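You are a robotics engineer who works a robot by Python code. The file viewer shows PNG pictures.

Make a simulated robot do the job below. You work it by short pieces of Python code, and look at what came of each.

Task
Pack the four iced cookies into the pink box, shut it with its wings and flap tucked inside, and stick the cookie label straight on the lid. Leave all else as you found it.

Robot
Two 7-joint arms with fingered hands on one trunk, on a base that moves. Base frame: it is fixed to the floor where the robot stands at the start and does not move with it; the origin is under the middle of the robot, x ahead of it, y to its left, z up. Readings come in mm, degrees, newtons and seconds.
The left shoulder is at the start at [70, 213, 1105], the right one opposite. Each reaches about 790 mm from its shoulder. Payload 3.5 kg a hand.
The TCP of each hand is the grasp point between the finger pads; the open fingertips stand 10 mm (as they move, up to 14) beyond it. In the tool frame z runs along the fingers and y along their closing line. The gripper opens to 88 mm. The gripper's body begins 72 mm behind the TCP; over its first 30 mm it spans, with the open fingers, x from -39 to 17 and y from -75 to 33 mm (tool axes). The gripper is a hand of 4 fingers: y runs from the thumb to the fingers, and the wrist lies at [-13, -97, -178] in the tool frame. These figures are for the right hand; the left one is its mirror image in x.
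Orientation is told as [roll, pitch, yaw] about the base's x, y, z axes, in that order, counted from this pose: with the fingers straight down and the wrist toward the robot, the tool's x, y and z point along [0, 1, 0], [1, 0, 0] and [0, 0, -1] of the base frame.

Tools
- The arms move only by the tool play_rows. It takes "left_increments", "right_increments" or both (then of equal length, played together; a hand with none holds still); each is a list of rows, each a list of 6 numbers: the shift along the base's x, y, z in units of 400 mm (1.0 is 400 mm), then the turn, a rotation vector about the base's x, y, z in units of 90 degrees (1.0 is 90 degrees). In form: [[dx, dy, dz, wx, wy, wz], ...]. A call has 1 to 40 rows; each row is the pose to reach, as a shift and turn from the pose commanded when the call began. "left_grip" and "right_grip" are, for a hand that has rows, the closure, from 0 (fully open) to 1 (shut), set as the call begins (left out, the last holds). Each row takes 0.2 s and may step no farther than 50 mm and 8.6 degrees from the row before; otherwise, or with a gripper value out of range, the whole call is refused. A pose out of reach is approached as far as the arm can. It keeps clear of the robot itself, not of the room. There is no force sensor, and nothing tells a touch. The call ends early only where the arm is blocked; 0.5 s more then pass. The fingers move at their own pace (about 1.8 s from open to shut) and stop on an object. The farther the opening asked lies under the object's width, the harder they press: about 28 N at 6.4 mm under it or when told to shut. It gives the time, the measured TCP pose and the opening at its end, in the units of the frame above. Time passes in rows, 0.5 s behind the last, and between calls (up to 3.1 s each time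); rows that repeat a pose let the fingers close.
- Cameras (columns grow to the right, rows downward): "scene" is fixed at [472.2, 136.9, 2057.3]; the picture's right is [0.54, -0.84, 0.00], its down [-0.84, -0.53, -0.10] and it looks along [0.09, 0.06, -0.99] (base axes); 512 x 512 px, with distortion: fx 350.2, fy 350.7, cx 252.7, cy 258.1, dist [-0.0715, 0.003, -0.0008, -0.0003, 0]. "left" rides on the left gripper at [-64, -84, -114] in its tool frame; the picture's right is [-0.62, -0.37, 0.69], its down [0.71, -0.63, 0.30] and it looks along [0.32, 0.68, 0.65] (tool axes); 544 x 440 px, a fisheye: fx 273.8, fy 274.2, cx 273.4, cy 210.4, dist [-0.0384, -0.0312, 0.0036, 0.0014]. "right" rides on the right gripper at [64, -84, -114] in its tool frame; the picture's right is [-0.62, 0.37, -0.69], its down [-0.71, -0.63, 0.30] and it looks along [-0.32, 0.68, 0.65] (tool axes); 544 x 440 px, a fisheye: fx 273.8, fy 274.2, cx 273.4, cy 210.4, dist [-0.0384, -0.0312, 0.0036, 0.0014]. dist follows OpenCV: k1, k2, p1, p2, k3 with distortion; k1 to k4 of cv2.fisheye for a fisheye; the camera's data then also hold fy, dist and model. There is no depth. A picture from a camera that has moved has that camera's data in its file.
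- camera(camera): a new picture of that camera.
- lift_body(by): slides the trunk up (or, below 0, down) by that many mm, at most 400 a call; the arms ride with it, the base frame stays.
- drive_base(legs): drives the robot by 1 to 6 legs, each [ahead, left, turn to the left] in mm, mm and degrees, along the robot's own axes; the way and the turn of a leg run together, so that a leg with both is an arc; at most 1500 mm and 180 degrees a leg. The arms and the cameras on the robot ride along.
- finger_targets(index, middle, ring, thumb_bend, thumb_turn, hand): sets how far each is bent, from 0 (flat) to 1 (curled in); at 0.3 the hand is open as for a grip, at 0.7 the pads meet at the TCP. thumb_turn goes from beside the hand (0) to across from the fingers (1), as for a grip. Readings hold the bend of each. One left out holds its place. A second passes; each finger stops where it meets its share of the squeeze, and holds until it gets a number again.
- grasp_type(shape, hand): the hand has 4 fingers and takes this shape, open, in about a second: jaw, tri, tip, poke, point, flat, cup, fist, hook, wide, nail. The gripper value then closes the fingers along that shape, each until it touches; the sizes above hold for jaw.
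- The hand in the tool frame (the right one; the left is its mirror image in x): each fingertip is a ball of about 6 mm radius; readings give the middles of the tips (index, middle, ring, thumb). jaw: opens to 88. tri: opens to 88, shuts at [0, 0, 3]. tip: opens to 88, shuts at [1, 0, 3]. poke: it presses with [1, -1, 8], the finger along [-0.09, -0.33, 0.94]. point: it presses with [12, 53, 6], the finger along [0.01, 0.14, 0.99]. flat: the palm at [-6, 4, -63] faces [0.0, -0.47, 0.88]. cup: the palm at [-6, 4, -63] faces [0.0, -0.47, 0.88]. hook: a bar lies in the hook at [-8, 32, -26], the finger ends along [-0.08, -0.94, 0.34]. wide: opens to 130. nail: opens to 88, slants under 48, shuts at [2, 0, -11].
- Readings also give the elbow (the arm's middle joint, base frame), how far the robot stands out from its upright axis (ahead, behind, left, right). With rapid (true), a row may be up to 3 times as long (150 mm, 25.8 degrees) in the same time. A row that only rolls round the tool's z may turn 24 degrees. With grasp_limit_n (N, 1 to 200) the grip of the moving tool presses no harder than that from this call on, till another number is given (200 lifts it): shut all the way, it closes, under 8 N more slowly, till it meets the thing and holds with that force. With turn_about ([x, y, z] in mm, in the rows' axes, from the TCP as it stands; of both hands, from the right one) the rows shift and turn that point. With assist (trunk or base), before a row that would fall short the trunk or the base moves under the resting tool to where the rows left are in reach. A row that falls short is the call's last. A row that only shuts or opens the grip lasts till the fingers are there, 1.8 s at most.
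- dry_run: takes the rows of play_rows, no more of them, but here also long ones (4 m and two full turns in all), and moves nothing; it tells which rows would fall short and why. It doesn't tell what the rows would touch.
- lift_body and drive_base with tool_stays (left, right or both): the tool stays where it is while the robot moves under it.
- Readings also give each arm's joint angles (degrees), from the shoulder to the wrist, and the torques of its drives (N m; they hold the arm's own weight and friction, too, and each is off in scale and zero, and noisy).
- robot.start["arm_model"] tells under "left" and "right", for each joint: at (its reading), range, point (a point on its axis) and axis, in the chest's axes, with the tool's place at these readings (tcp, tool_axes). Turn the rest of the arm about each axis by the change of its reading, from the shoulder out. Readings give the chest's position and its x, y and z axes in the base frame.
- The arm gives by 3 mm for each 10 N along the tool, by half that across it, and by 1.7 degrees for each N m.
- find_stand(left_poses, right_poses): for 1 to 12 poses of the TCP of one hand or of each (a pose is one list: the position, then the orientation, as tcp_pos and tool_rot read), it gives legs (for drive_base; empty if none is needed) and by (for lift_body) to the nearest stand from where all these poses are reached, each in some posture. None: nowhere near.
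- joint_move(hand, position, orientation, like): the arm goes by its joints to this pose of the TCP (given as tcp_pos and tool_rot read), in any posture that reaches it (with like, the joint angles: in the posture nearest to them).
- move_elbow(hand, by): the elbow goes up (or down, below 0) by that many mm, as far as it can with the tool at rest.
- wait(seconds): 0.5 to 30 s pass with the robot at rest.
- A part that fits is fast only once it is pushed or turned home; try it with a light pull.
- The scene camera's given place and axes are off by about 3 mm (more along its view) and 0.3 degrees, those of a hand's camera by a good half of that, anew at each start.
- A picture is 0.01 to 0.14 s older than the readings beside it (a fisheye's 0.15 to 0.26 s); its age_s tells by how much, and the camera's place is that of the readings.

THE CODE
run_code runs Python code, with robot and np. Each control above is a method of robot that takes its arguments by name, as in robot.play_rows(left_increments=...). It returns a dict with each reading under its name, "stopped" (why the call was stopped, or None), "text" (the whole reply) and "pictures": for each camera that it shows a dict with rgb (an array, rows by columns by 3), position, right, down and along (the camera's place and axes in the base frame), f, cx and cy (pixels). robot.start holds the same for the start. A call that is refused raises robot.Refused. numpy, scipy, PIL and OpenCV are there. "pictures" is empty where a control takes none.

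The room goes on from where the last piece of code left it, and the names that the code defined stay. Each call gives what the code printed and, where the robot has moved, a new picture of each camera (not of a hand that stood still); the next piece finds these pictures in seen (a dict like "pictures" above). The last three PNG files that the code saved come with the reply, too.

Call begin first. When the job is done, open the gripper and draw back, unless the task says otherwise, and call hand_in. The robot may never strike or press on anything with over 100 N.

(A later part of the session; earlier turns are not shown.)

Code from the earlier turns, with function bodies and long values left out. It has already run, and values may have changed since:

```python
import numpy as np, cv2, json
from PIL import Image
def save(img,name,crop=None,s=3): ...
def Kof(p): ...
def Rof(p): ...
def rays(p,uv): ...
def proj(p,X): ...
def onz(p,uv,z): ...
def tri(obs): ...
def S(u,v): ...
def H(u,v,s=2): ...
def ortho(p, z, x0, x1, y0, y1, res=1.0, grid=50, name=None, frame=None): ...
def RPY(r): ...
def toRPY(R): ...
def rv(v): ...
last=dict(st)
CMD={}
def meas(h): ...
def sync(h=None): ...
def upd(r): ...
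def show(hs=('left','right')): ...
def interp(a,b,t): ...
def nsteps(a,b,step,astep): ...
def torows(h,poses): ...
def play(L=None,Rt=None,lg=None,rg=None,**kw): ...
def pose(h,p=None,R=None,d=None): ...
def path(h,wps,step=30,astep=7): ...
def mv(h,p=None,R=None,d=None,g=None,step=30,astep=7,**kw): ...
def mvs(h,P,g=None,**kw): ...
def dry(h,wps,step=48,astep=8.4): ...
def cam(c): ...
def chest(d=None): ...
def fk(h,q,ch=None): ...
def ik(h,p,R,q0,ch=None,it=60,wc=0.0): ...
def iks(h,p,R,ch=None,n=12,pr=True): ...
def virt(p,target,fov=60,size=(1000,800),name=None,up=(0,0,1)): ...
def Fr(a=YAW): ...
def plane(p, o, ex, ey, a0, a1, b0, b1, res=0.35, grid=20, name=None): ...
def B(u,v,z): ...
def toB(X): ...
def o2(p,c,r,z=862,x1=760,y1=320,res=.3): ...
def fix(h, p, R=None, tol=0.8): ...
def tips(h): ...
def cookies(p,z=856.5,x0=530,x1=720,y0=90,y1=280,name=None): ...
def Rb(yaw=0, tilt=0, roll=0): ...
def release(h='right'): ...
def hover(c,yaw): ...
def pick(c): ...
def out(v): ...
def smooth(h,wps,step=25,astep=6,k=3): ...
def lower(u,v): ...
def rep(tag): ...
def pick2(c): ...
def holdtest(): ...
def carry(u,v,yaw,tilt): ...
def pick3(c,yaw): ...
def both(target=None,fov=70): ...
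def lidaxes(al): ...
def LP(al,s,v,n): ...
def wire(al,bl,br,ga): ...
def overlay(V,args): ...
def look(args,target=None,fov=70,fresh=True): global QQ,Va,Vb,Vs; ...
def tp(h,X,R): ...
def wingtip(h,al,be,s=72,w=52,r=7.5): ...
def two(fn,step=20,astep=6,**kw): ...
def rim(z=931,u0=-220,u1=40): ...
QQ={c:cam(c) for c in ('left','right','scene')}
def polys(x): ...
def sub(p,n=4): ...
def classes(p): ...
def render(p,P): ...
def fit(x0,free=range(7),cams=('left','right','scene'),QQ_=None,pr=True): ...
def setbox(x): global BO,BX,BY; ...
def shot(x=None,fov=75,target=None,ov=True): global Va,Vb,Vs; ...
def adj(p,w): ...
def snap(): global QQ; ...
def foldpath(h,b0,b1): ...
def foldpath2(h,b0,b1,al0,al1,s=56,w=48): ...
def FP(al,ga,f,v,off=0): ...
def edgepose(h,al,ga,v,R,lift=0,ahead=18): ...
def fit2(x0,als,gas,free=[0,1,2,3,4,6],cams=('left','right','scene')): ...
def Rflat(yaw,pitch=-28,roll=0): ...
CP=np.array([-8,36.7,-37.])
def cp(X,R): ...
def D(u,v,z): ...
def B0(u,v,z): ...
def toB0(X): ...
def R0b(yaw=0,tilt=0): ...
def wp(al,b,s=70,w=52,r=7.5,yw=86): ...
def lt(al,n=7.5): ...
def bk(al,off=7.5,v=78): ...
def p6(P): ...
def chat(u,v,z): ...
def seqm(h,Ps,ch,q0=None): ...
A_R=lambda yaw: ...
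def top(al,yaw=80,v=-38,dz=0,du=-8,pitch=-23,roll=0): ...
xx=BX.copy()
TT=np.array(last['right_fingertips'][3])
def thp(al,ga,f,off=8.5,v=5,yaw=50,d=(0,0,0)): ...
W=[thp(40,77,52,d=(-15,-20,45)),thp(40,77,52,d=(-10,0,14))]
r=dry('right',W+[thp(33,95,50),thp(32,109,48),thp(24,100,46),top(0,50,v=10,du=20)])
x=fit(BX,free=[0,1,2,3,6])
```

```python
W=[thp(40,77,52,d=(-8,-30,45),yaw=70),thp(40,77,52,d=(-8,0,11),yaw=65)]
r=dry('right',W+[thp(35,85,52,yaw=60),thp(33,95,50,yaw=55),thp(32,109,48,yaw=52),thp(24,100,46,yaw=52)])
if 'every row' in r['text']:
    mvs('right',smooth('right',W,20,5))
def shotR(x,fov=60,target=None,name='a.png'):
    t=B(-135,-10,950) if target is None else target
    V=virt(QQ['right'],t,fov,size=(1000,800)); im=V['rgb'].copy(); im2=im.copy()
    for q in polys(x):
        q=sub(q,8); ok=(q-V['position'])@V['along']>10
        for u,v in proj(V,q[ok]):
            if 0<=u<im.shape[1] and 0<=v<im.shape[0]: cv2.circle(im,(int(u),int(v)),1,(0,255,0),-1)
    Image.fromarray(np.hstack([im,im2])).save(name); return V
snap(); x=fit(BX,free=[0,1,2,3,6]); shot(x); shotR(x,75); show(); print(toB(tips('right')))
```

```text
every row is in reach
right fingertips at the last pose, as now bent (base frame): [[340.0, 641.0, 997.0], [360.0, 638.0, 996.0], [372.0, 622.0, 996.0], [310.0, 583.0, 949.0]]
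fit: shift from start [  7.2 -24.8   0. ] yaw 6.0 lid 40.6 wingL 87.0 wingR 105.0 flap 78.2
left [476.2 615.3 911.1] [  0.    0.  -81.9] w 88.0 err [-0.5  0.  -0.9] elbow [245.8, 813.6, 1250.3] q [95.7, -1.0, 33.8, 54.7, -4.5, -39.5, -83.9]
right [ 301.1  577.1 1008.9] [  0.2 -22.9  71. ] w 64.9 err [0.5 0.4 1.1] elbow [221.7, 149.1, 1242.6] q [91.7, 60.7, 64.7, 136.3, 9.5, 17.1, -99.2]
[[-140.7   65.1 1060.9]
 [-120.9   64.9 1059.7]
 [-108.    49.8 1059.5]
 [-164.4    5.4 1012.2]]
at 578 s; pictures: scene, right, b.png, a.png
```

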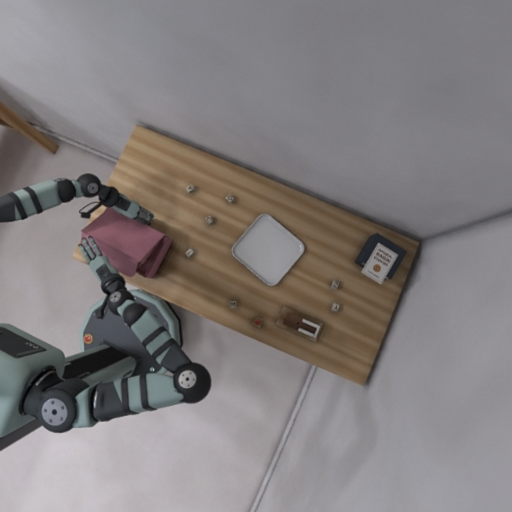

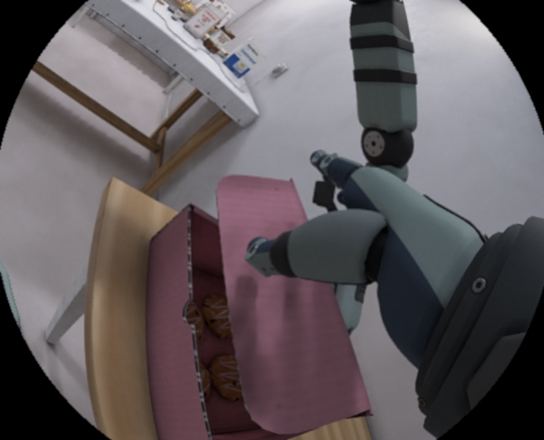

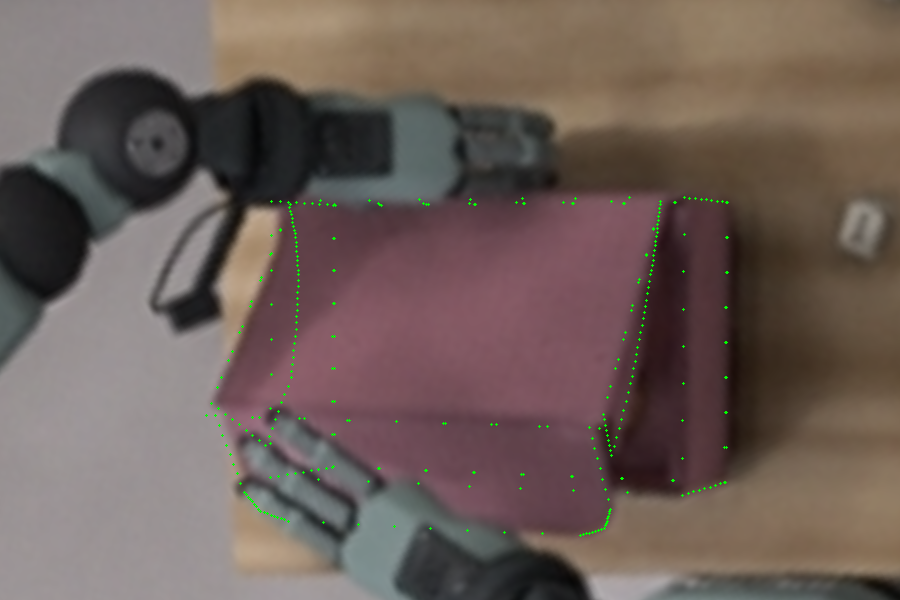

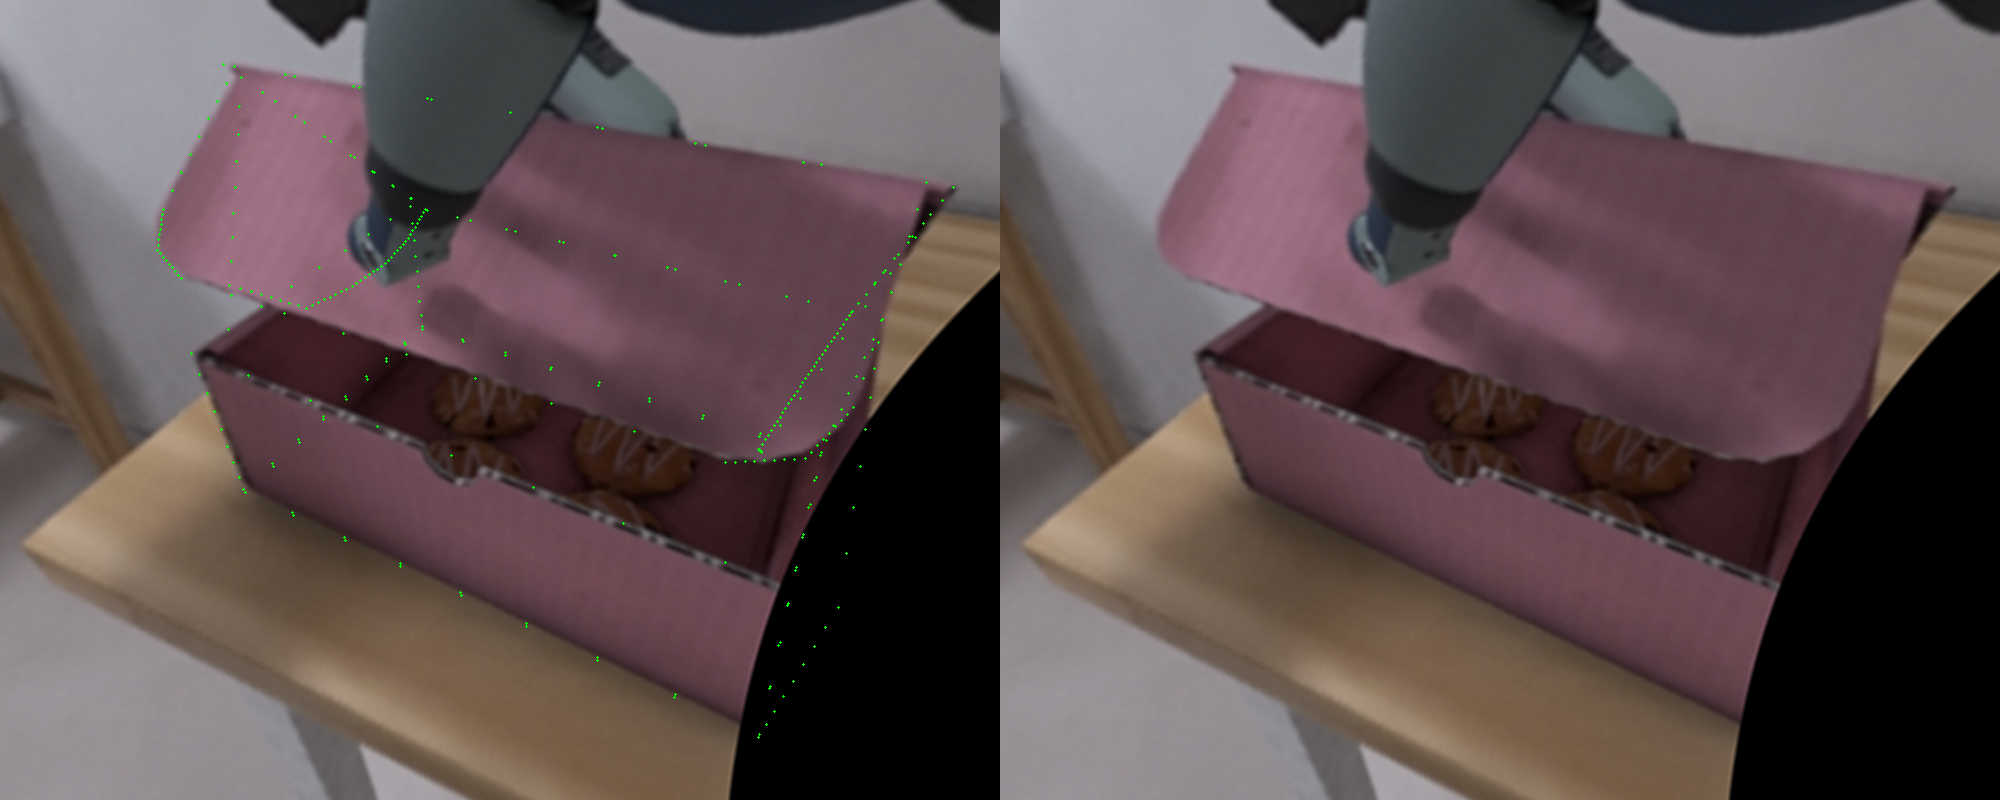

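```python
W=[thp(40,77,52,yaw=64),thp(37,81,52,yaw=62),thp(35,86,52,yaw=59),thp(34,95,50,yaw=55)]
mvs('right',path('right',W,4,2))
snap(); x=fit2(BX,[30,33,36,39],[85,90,95,100],free=[0,1,2,3,6]); shot(x); shotR(x,80); show(); print(toB(tips('right')),last['right_fingertips'],last['left_fingertips'])
```

```text
fit: shift from start [  7.5 -25.3   0. ] yaw 6.1 lid 33.5 wingL 87.0 wingR 105.0 flap 109.9
left [476.1 615.3 911.1] [  0.    0.1 -81.9] w 88.0 err [-0.6  0.  -0.9] elbow [245.8, 813.6, 1250.3] q [95.7, -1.0, 33.8, 54.6, -4.5, -39.5, -83.9]
right [313.1 578.6 970.9] [  0.  -23.1  61.1] w 83.6 err [-0.5  0.9  1.2] elbow [225.0, 161.7, 1209.4] q [81.1, 57.8, 64.1, 134.3, -0.9, 29.4, -105.4]
[[-118.    60.6 1023.1]
 [ -98.5   57.  1022. ]
 [ -88.4   39.9 1021.8]
 [-159.3   -7.3  961.8]] [[9.0, 82.3, -21.6], [-9.0, 89.5, -17.4], [-27.1, 81.9, -20.4], [3.6, -14.7, 3.6]] [[-4.8, 50.2, 2.3], [8.9, 49.7, 3.3], [23.4, 50.9, 0.1], [0.7, -51.2, 1.0]]
at 582 s; pictures: scene, right, b.png, a.png
```

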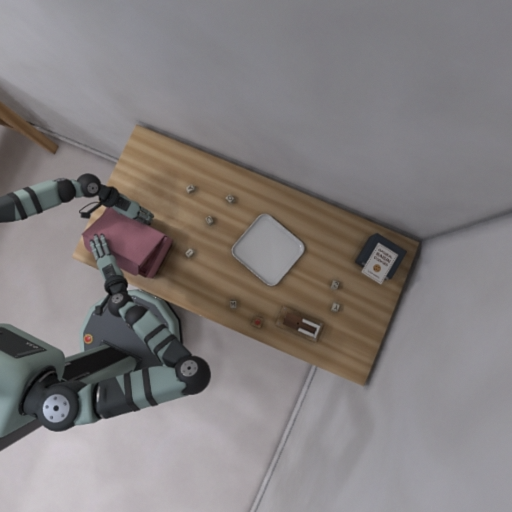

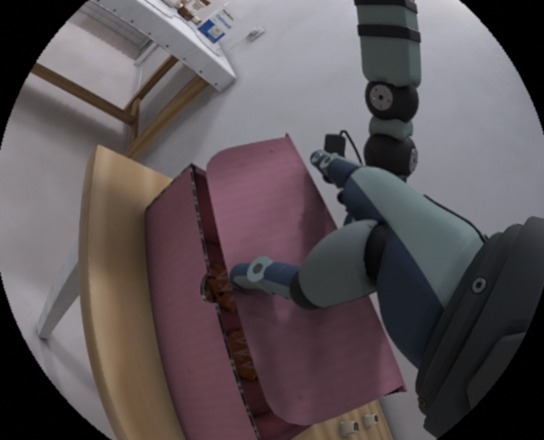

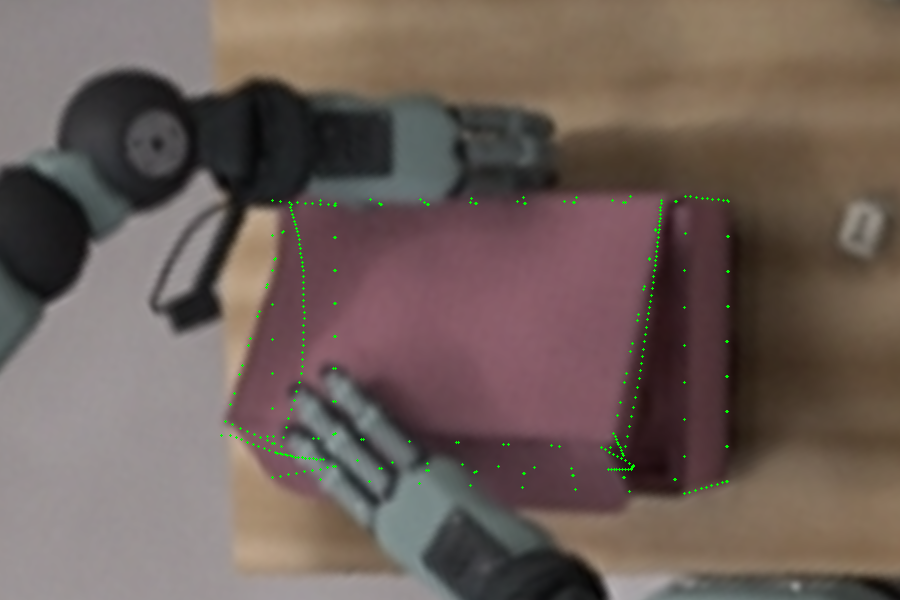

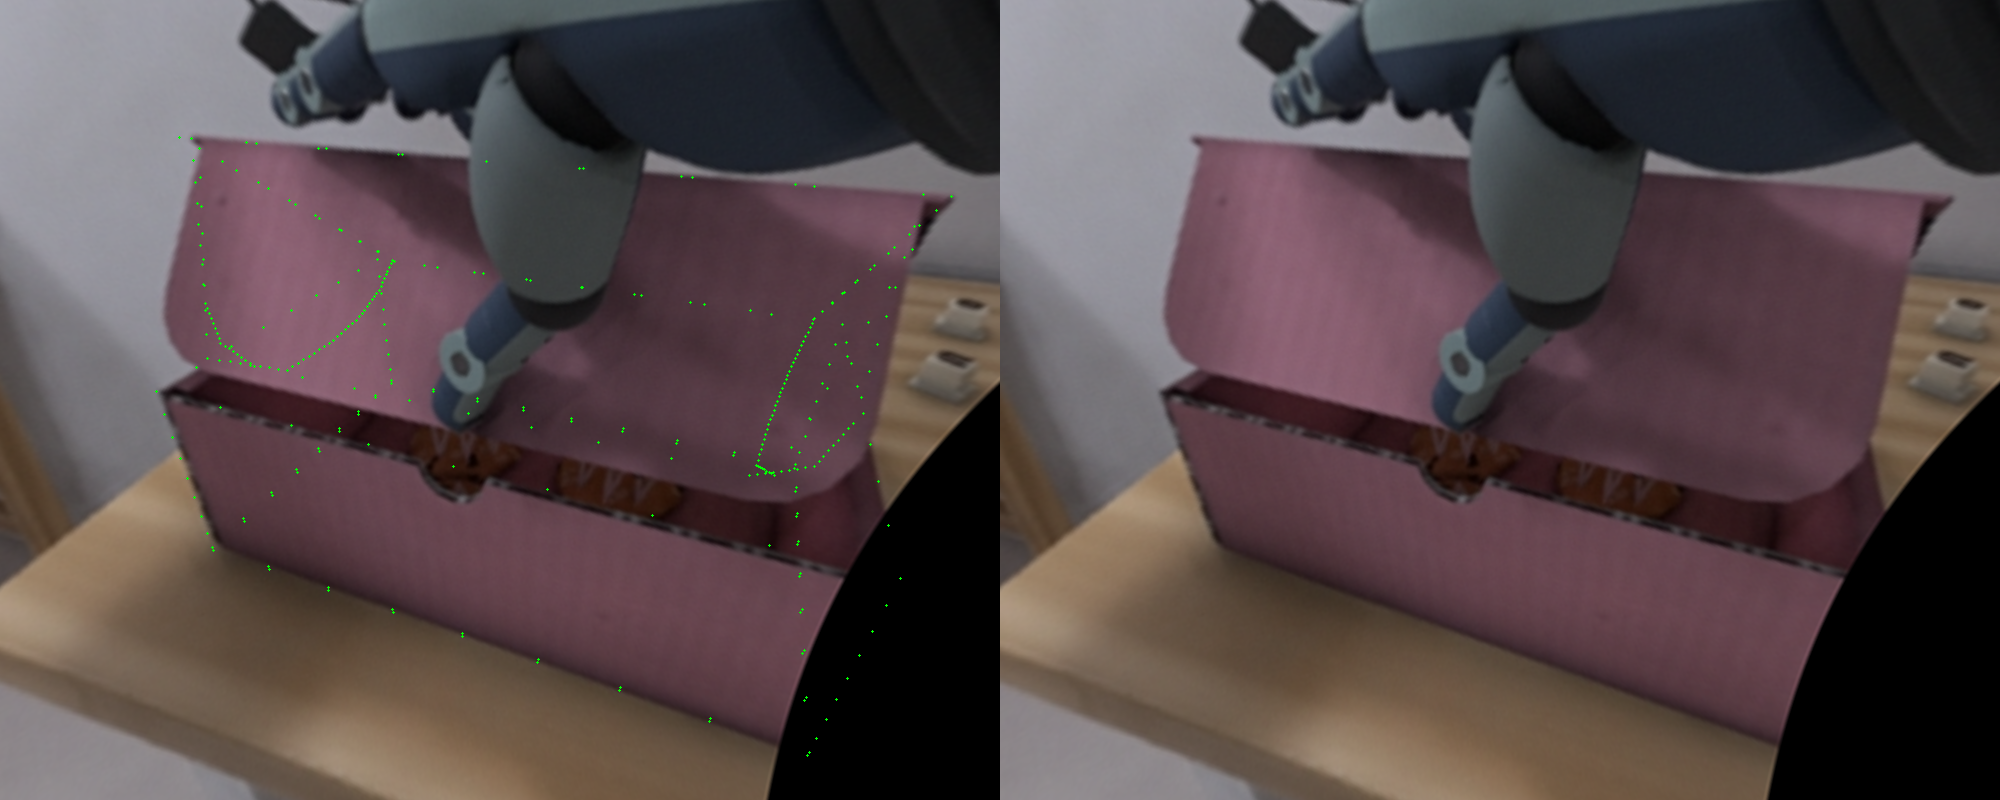

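```python
TT=np.array(last['right_fingertips'][3])
def thp(al,ga,f,off=8.0,v=-3,yaw=55,d=(0,0,0),pitch=-23,roll=0):
    R=Rflat(yaw,pitch,roll); return FP(al,ga,f,v,off)+D(*d)-R@TT,R
def est():
    t=toB(tips('right')); print('tips',t.round(1).tolist(),'thumb tool',last['right_fingertips'][3],'left',last['left_fingertips'][0],last['left_fingertips'][3])
for w in (thp(33.5,93,63),thp(33.5,101,60,pitch=-17)):
    print(toB(w[0]),toB(w[0]+w[1]@CP),[toB(w[0]+w[1]@np.array(t)) for t in last['right_fingertips']])
print(toB(CMD['right'][0]))
mvs('right',path('right',[thp(33.5,101,60,pitch=-17)],2.5,1.5))
snap(); xx=BX.copy(); xx[6]=100; xx[3]=33; x=fit(xx,free=[0,1,2,3]); shotR(x,80); est()
```

```text
[-149.     4.9  970.3] [-131.4   16.1 1018.7] [array([-117.8,   65.2, 1022.4]), array([ -98.3,   61.6, 1021.3]), array([ -88.2,   44.5, 1021.1]), array([-158.9,   -3. ,  961.3])]
[-140.     5.6  966.8] [-119.5   20.9 1013. ] [array([-105.9,   70. , 1011.6]), array([ -86.5,   66.4, 1009.7]), array([ -76.3,   49.3, 1010.3]), array([-150.4,   -3. ,  959.1])]
[-149.    -0.5  969.7]
fit: shift from start [  7.7 -24.4   0. ] yaw 6.0 lid 33.9 wingL 87.0 wingR 105.0 flap 100.0
tips [[-108.1, 71.2, 1014.8], [-87.1, 67.7, 1011.5], [-77.1, 50.5, 1012.2], [-151.8, -2.3, 961.2]] thumb tool [3.5, -15.5, 3.0] left [-4.8, 50.2, 2.3] [-0.5, -50.3, 1.1]
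at 583 s; pictures: scene, right, a.png
```

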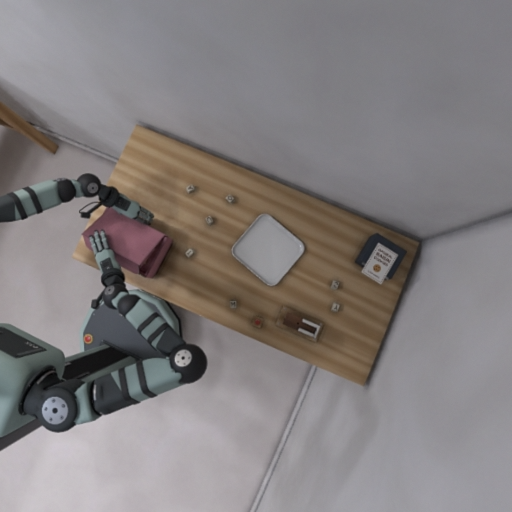

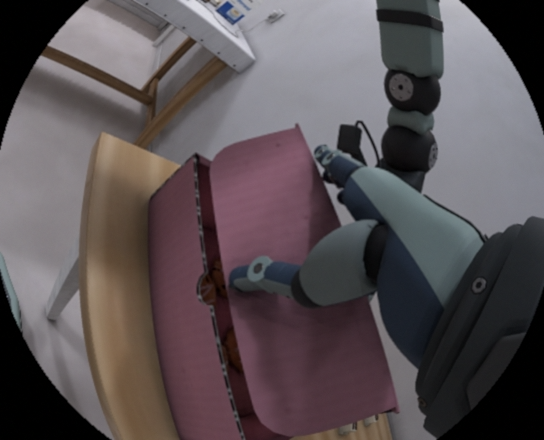

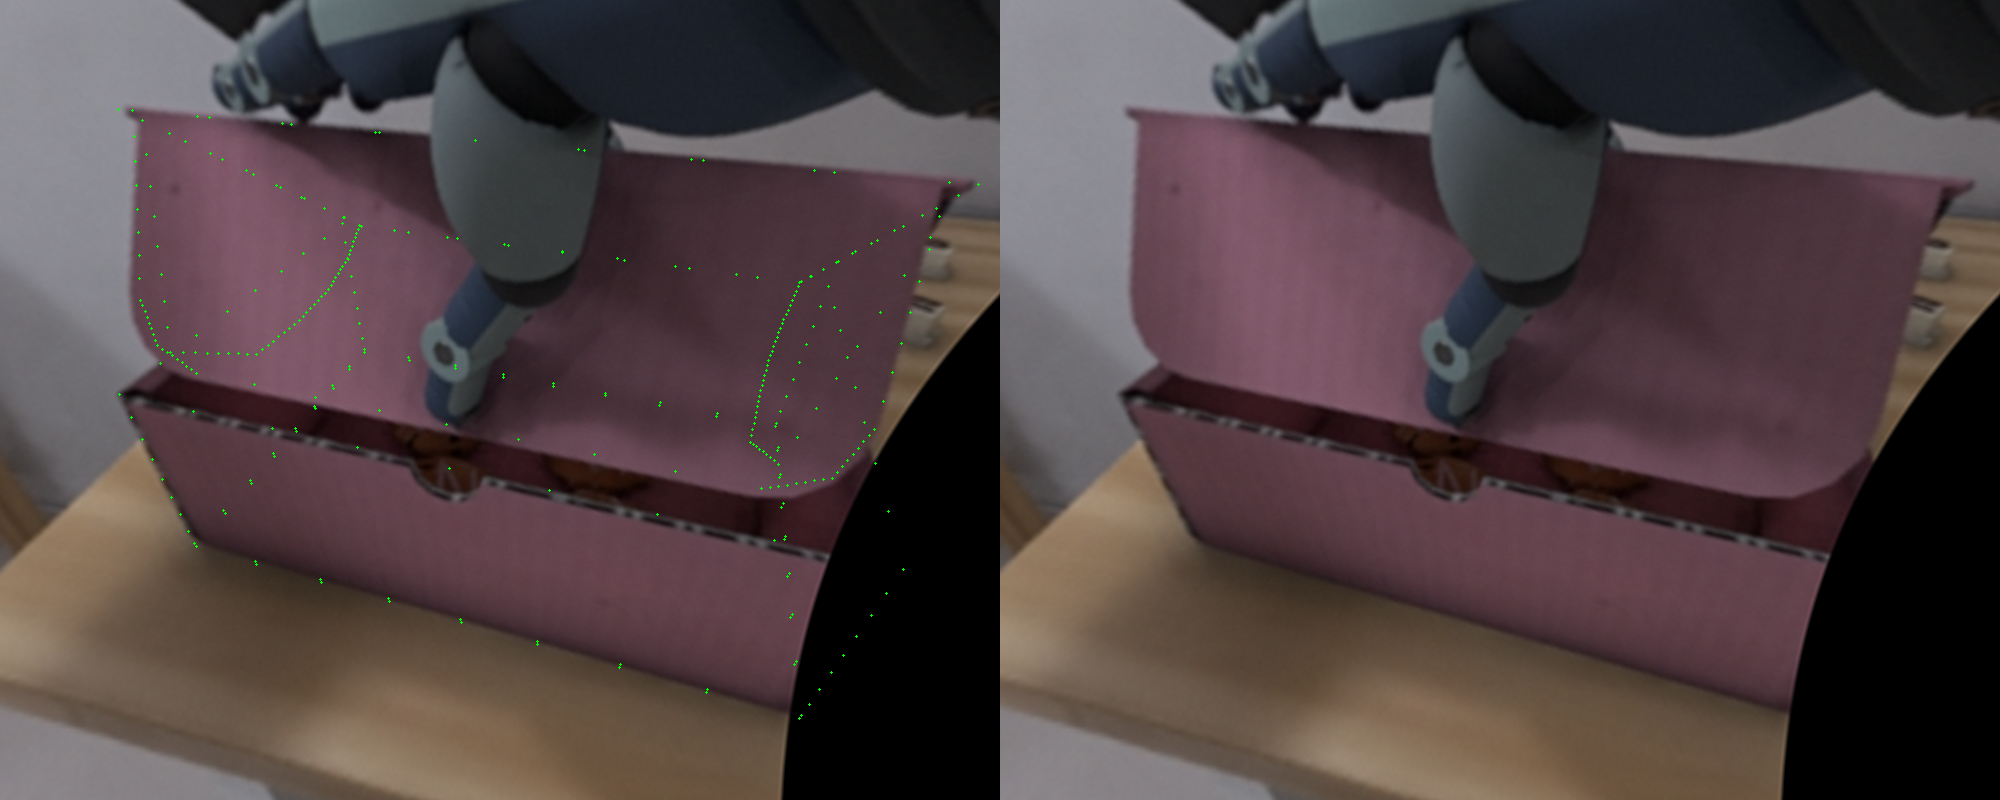

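```python
TT=np.array(last['right_fingertips'][3])
R=Rflat(55,-16)
def th(u,z,v=-3): return B(u,v,z)-R@TT,R
mvs('right',path('right',[th(-146,956.5),th(-142.5,953)],2,1.5))
snap(); xx=BX.copy(); xx[6]=107; xx[3]=32; x=fit(xx,free=[0,1,2,3]); shotR(x,80); est()
```

```text
fit: shift from start [  8.1 -24.9   0. ] yaw 6.0 lid 32.5 wingL 87.0 wingR 105.0 flap 107.0
tips [[-100.3, 71.4, 1004.0], [-78.2, 67.7, 1004.0], [-68.2, 50.6, 1004.8], [-144.2, -2.6, 955.4]] thumb tool [4.0, -15.8, 2.8] left [-4.0, 49.6, 2.8] [-0.5, -50.3, 1.1]
at 585 s; pictures: scene, right, a.png
```

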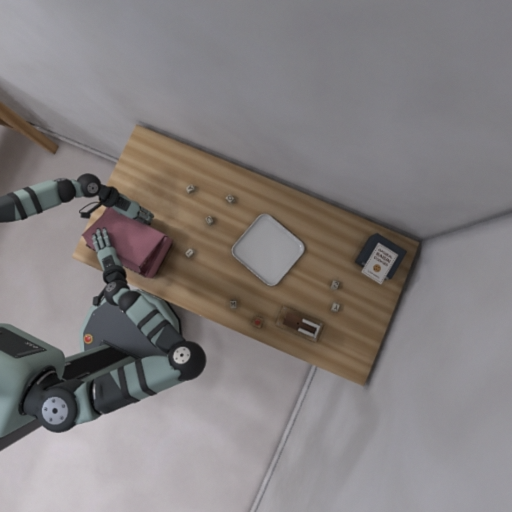

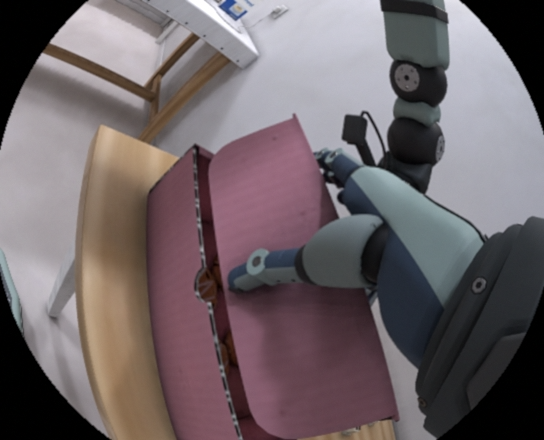

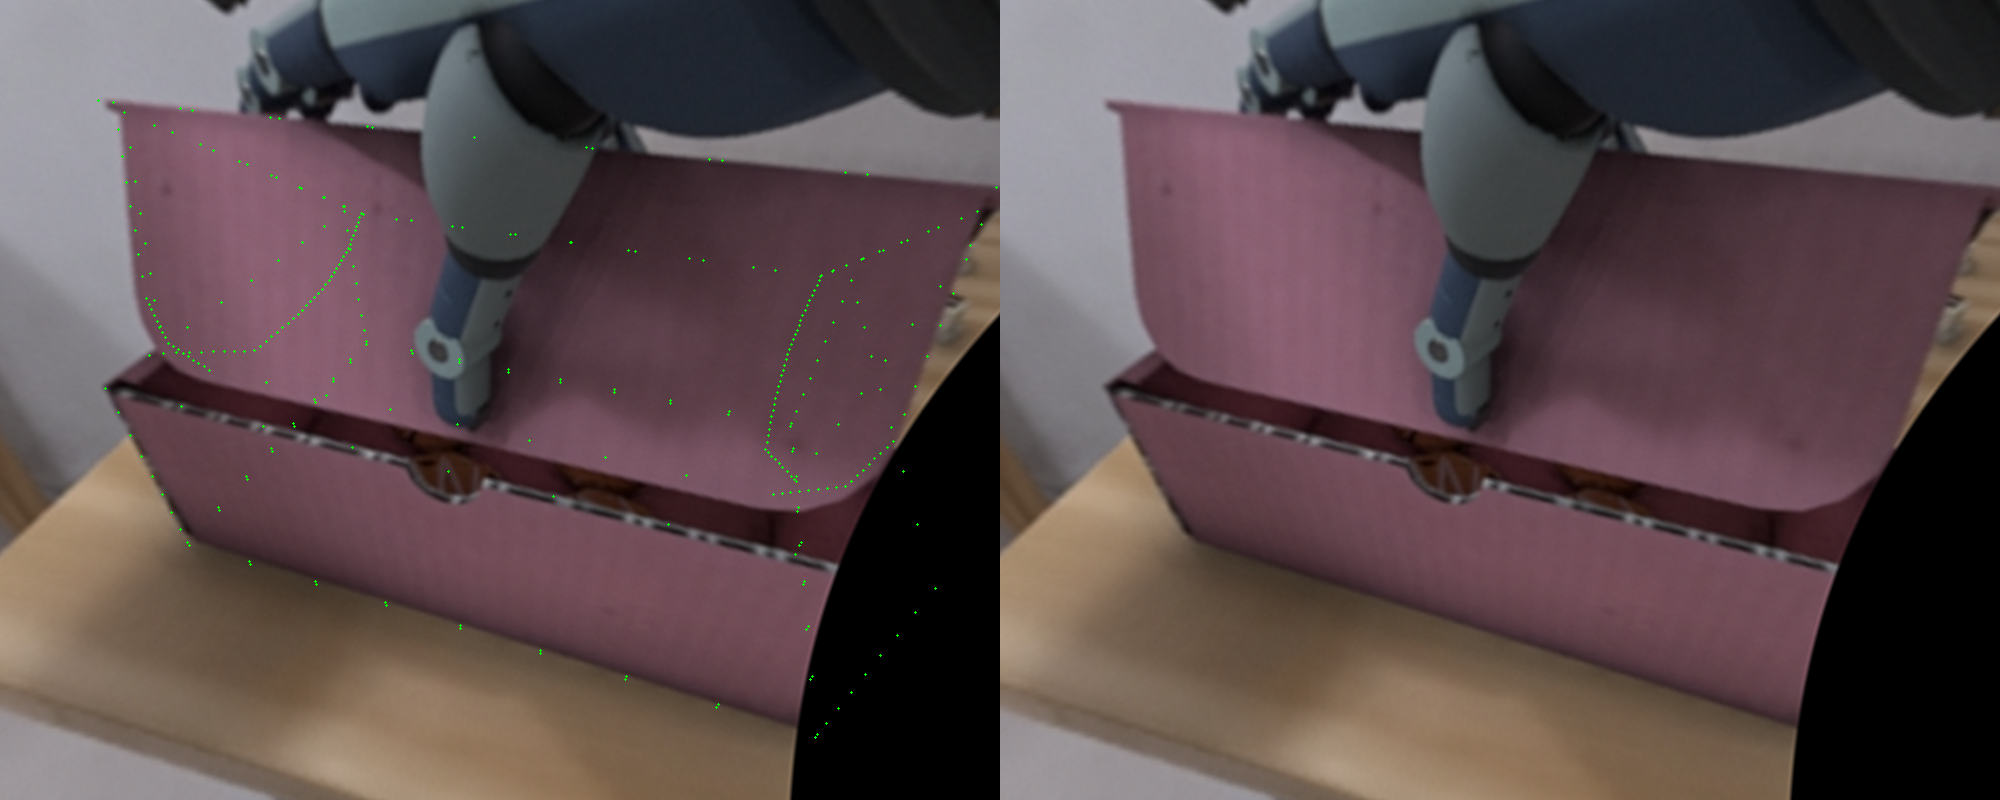

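```python
mvs('right',path('right',[th(-138.5,952),th(-138.5,945)],1.5,1.5))
snap(); xx=BX.copy(); xx[6]=107; xx[3]=30; x=fit(xx,free=[0,1,2,3]); shotR(x,80); est()
```

```text
fit: shift from start [  8.6 -24.1   0. ] yaw 6.1 lid 29.1 wingL 87.0 wingR 105.0 flap 107.0
tips [[-94.0, 70.0, 994.1], [-74.2, 67.9, 995.5], [-64.1, 50.8, 996.2], [-140.7, -2.0, 946.3]] thumb tool [4.8, -15.9, 3.2] left [-5.5, 51.2, 1.8] [-0.5, -50.3, 1.1]
at 587 s; pictures: scene, right, left, a.png
```

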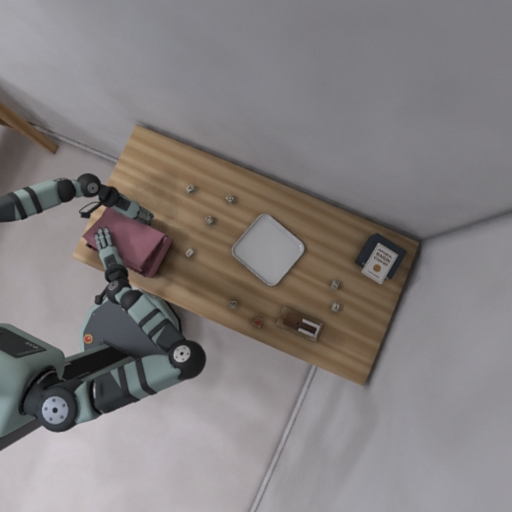

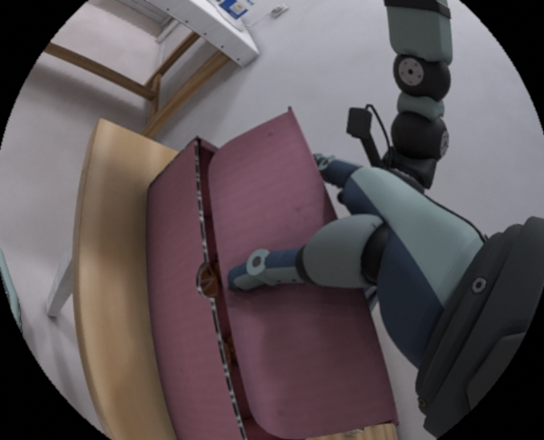

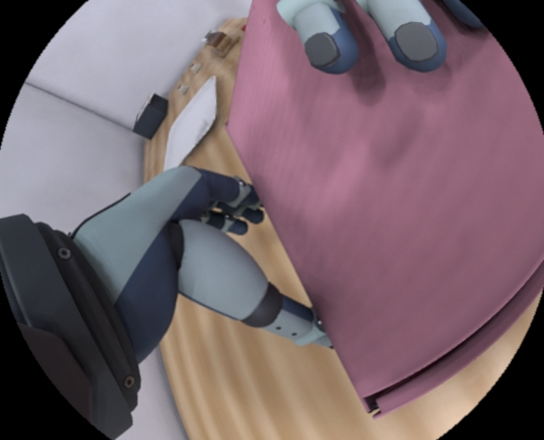

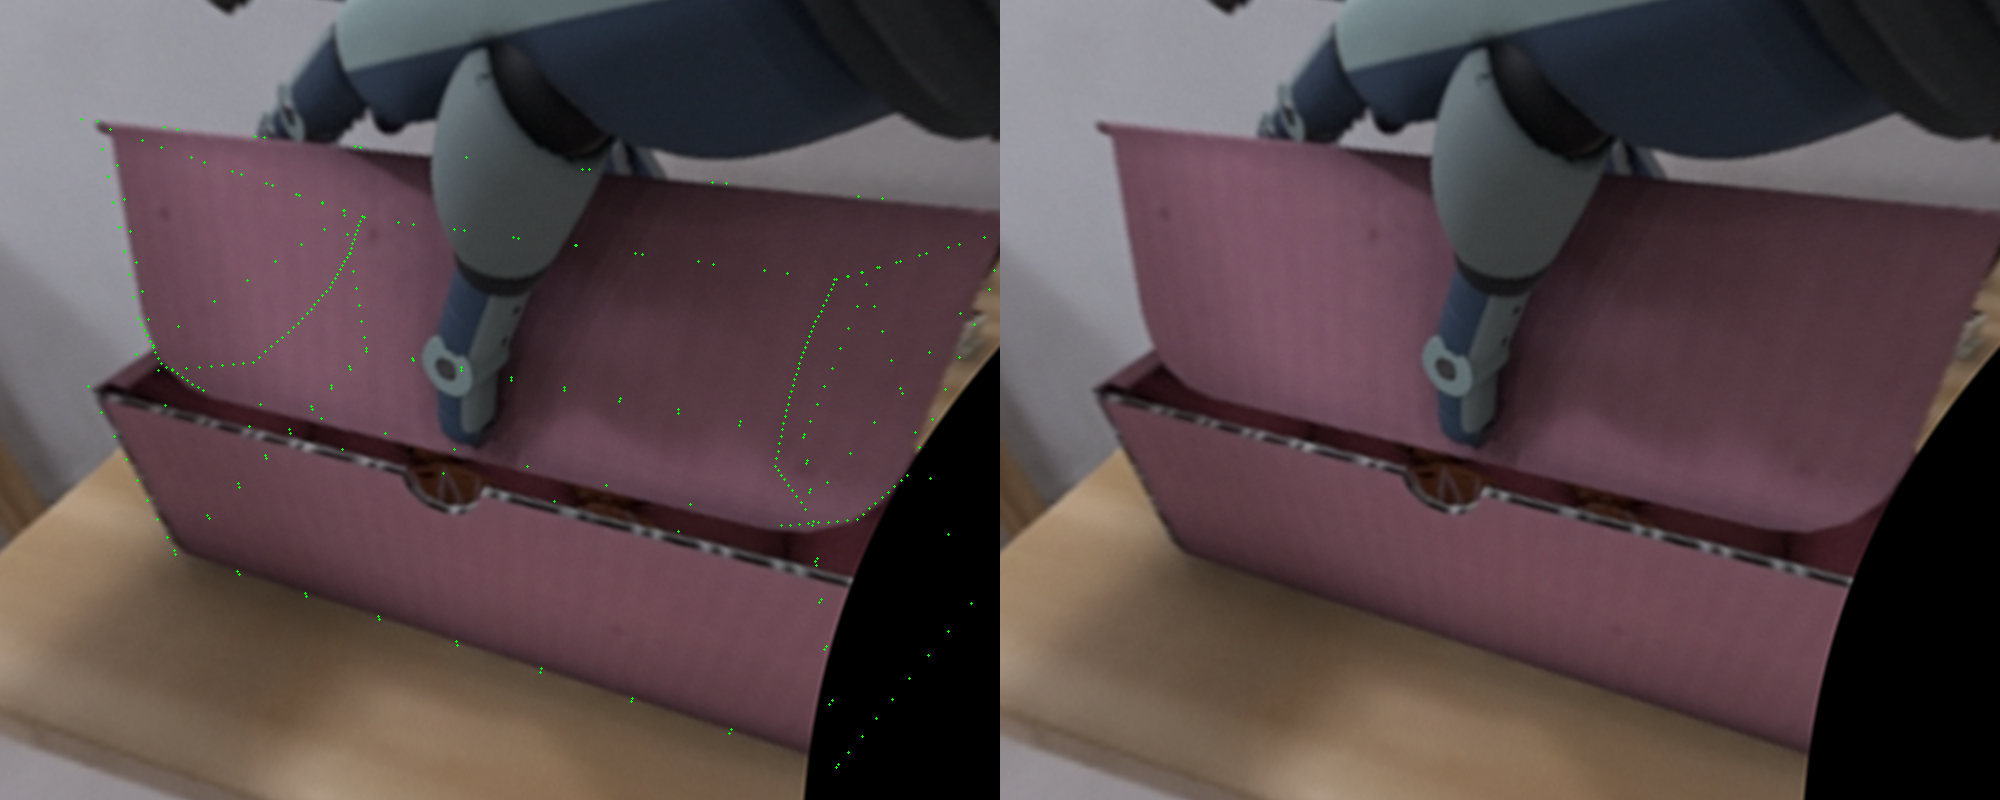

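```python
mvs('right',path('right',[th(-139.5,939),th(-140.5,932)],1.5,1.5))
snap(); xx=BX.copy(); xx[6]=105; xx[3]=24; x=fit(xx,free=[0,1,2,3]); shotR(x,80); est()
```

```text
fit: shift from start [  8.6 -24.1   0. ] yaw 6.2 lid 25.2 wingL 87.0 wingR 105.0 flap 105.0
tips [[-96.6, 73.1, 986.9], [-75.8, 69.2, 983.1], [-65.7, 52.1, 983.9], [-140.8, -0.8, 934.0]] thumb tool [3.6, -15.0, 3.8] left [-5.5, 41.6, 3.5] [-1.2, -45.1, 1.0]
at 592 s; pictures: scene, right, left, a.png
```

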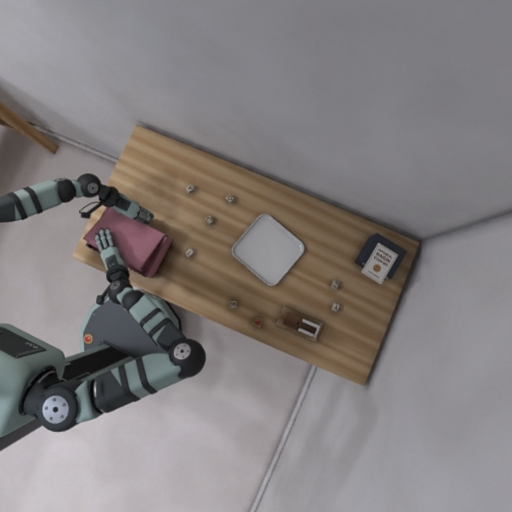

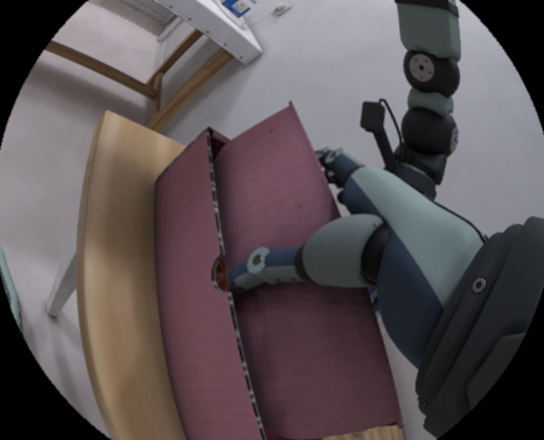

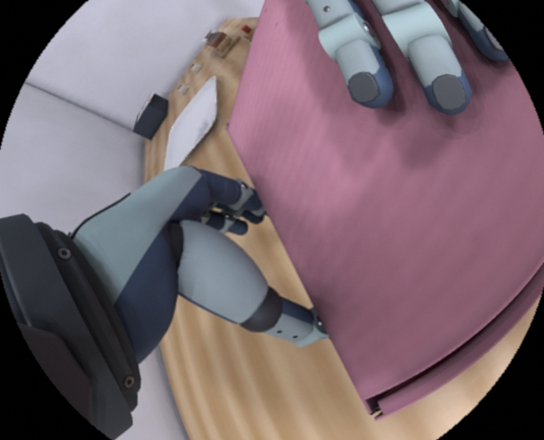

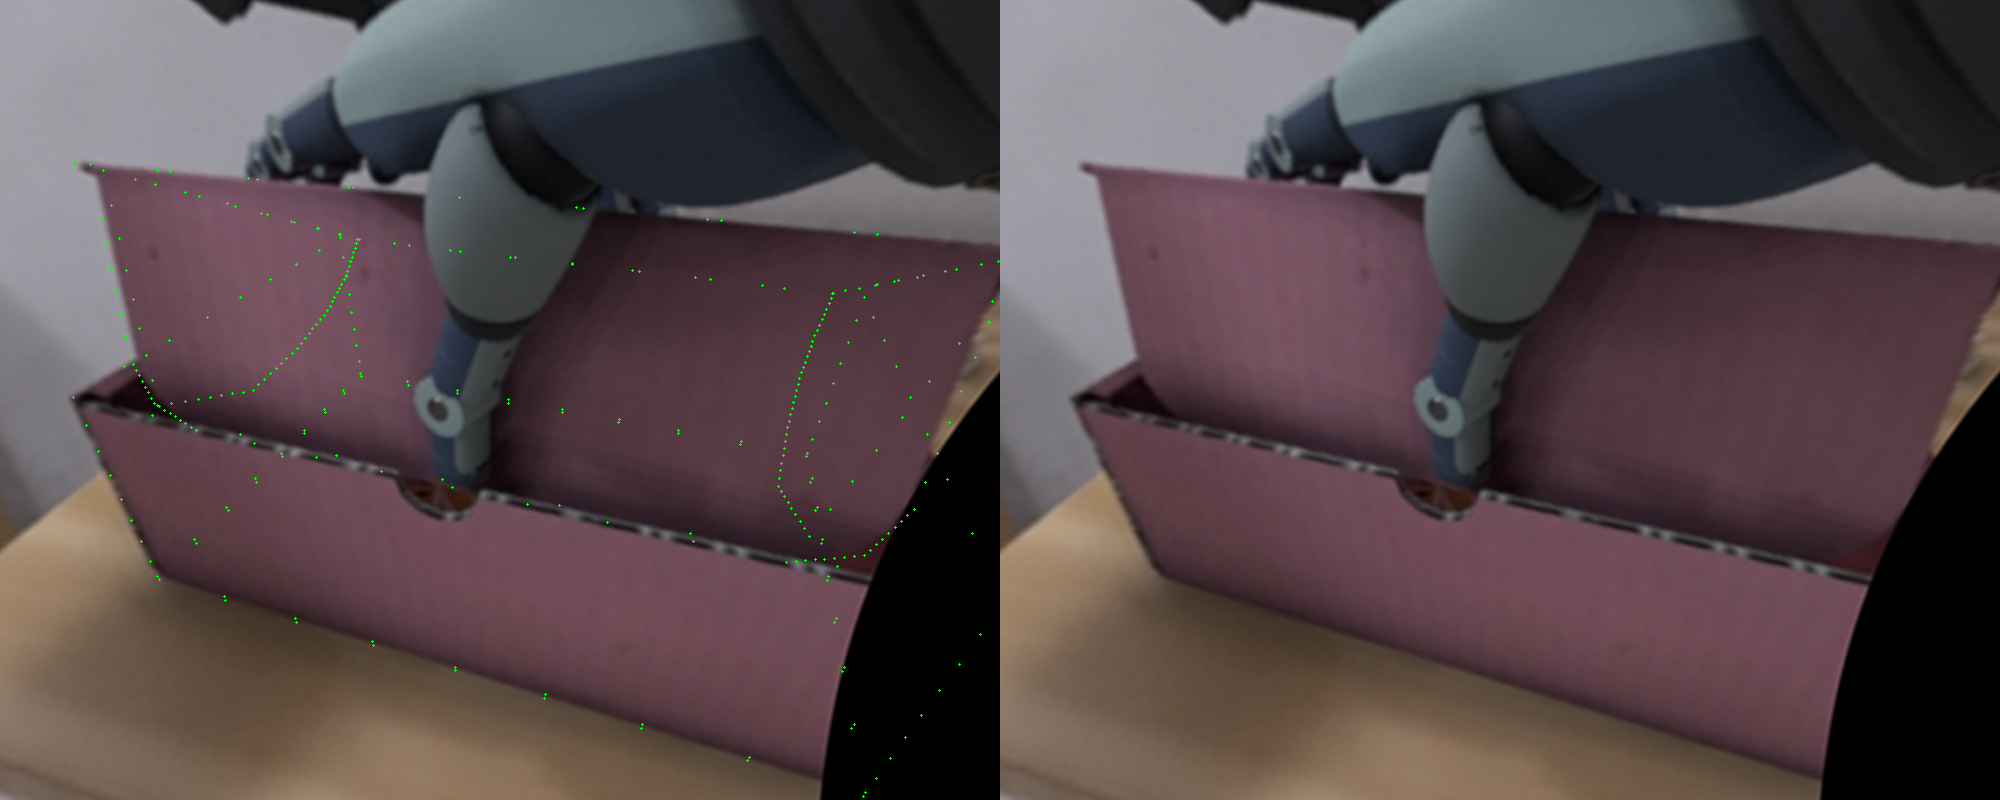

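```python
def th2(u,z,pitch,v=-2,yaw=55,roll=0):
    R=Rflat(yaw,pitch,roll); return B(u,v,z)-R@TT,R
W=[th2(-142,931.5,-11),th2(-146,931,-6),th2(-154,931,-3),th2(-164,931,-1)]
for w in W: print(toB(w[0]+w[1]@CP),[toB(w[0]+w[1]@np.array(t)).round() for t in last['right_fingertips']])
r=dry('right',W)
if 'every row' in r['text']: mvs('right',path('right',W,2.5,1.5))
snap(); xx=BX.copy(); xx[6]=100; xx[3]=21; x=fit(xx,free=[0,1,2,3]); shotR(x,80); est()
```

```text
[-107.6   27.1  980.7] [array([-95.,  76., 976.]), array([-75.,  72., 972.]), array([-65.,  55., 973.]), array([-142.,   -1.,  931.])]
[-109.2   30.5  976.2] [array([-97.,  79., 968.]), array([-77.,  75., 962.]), array([-67.,  58., 964.]), array([-146.,   -1.,  930.])]
[-115.9   32.4  973.7] [array([-104.,   81.,  963.]), array([-84.,  76., 957.]), array([-74.,  59., 959.]), array([-154.,   -1.,  930.])]
[-125.    33.6  971.9] [array([-114.,   81.,  959.]), array([-94.,  77., 953.]), array([-83.,  60., 956.]), array([-164.,   -2.,  930.])]
every row is in reach
right fingertips at the last pose, as now bent (base frame): [[339.0, 663.0, 957.0], [360.0, 661.0, 954.0], [372.0, 646.0, 956.0], [298.0, 576.0, 932.0]]
fit: shift from start [  5.7 -21.5   0. ] yaw 7.6 lid 11.6 wingL 87.0 wingR 105.0 flap 100.0
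tips [[-113.8, 82.8, 959.0], [-93.5, 80.0, 955.6], [-82.7, 61.9, 957.6], [-163.3, 0.8, 931.3]] thumb tool [3.6, -15.0, 3.8] left [-4.9, 47.1, 2.8] [-0.3, -51.1, 1.4]
at 598 s; pictures: scene, right, left, a.png
```

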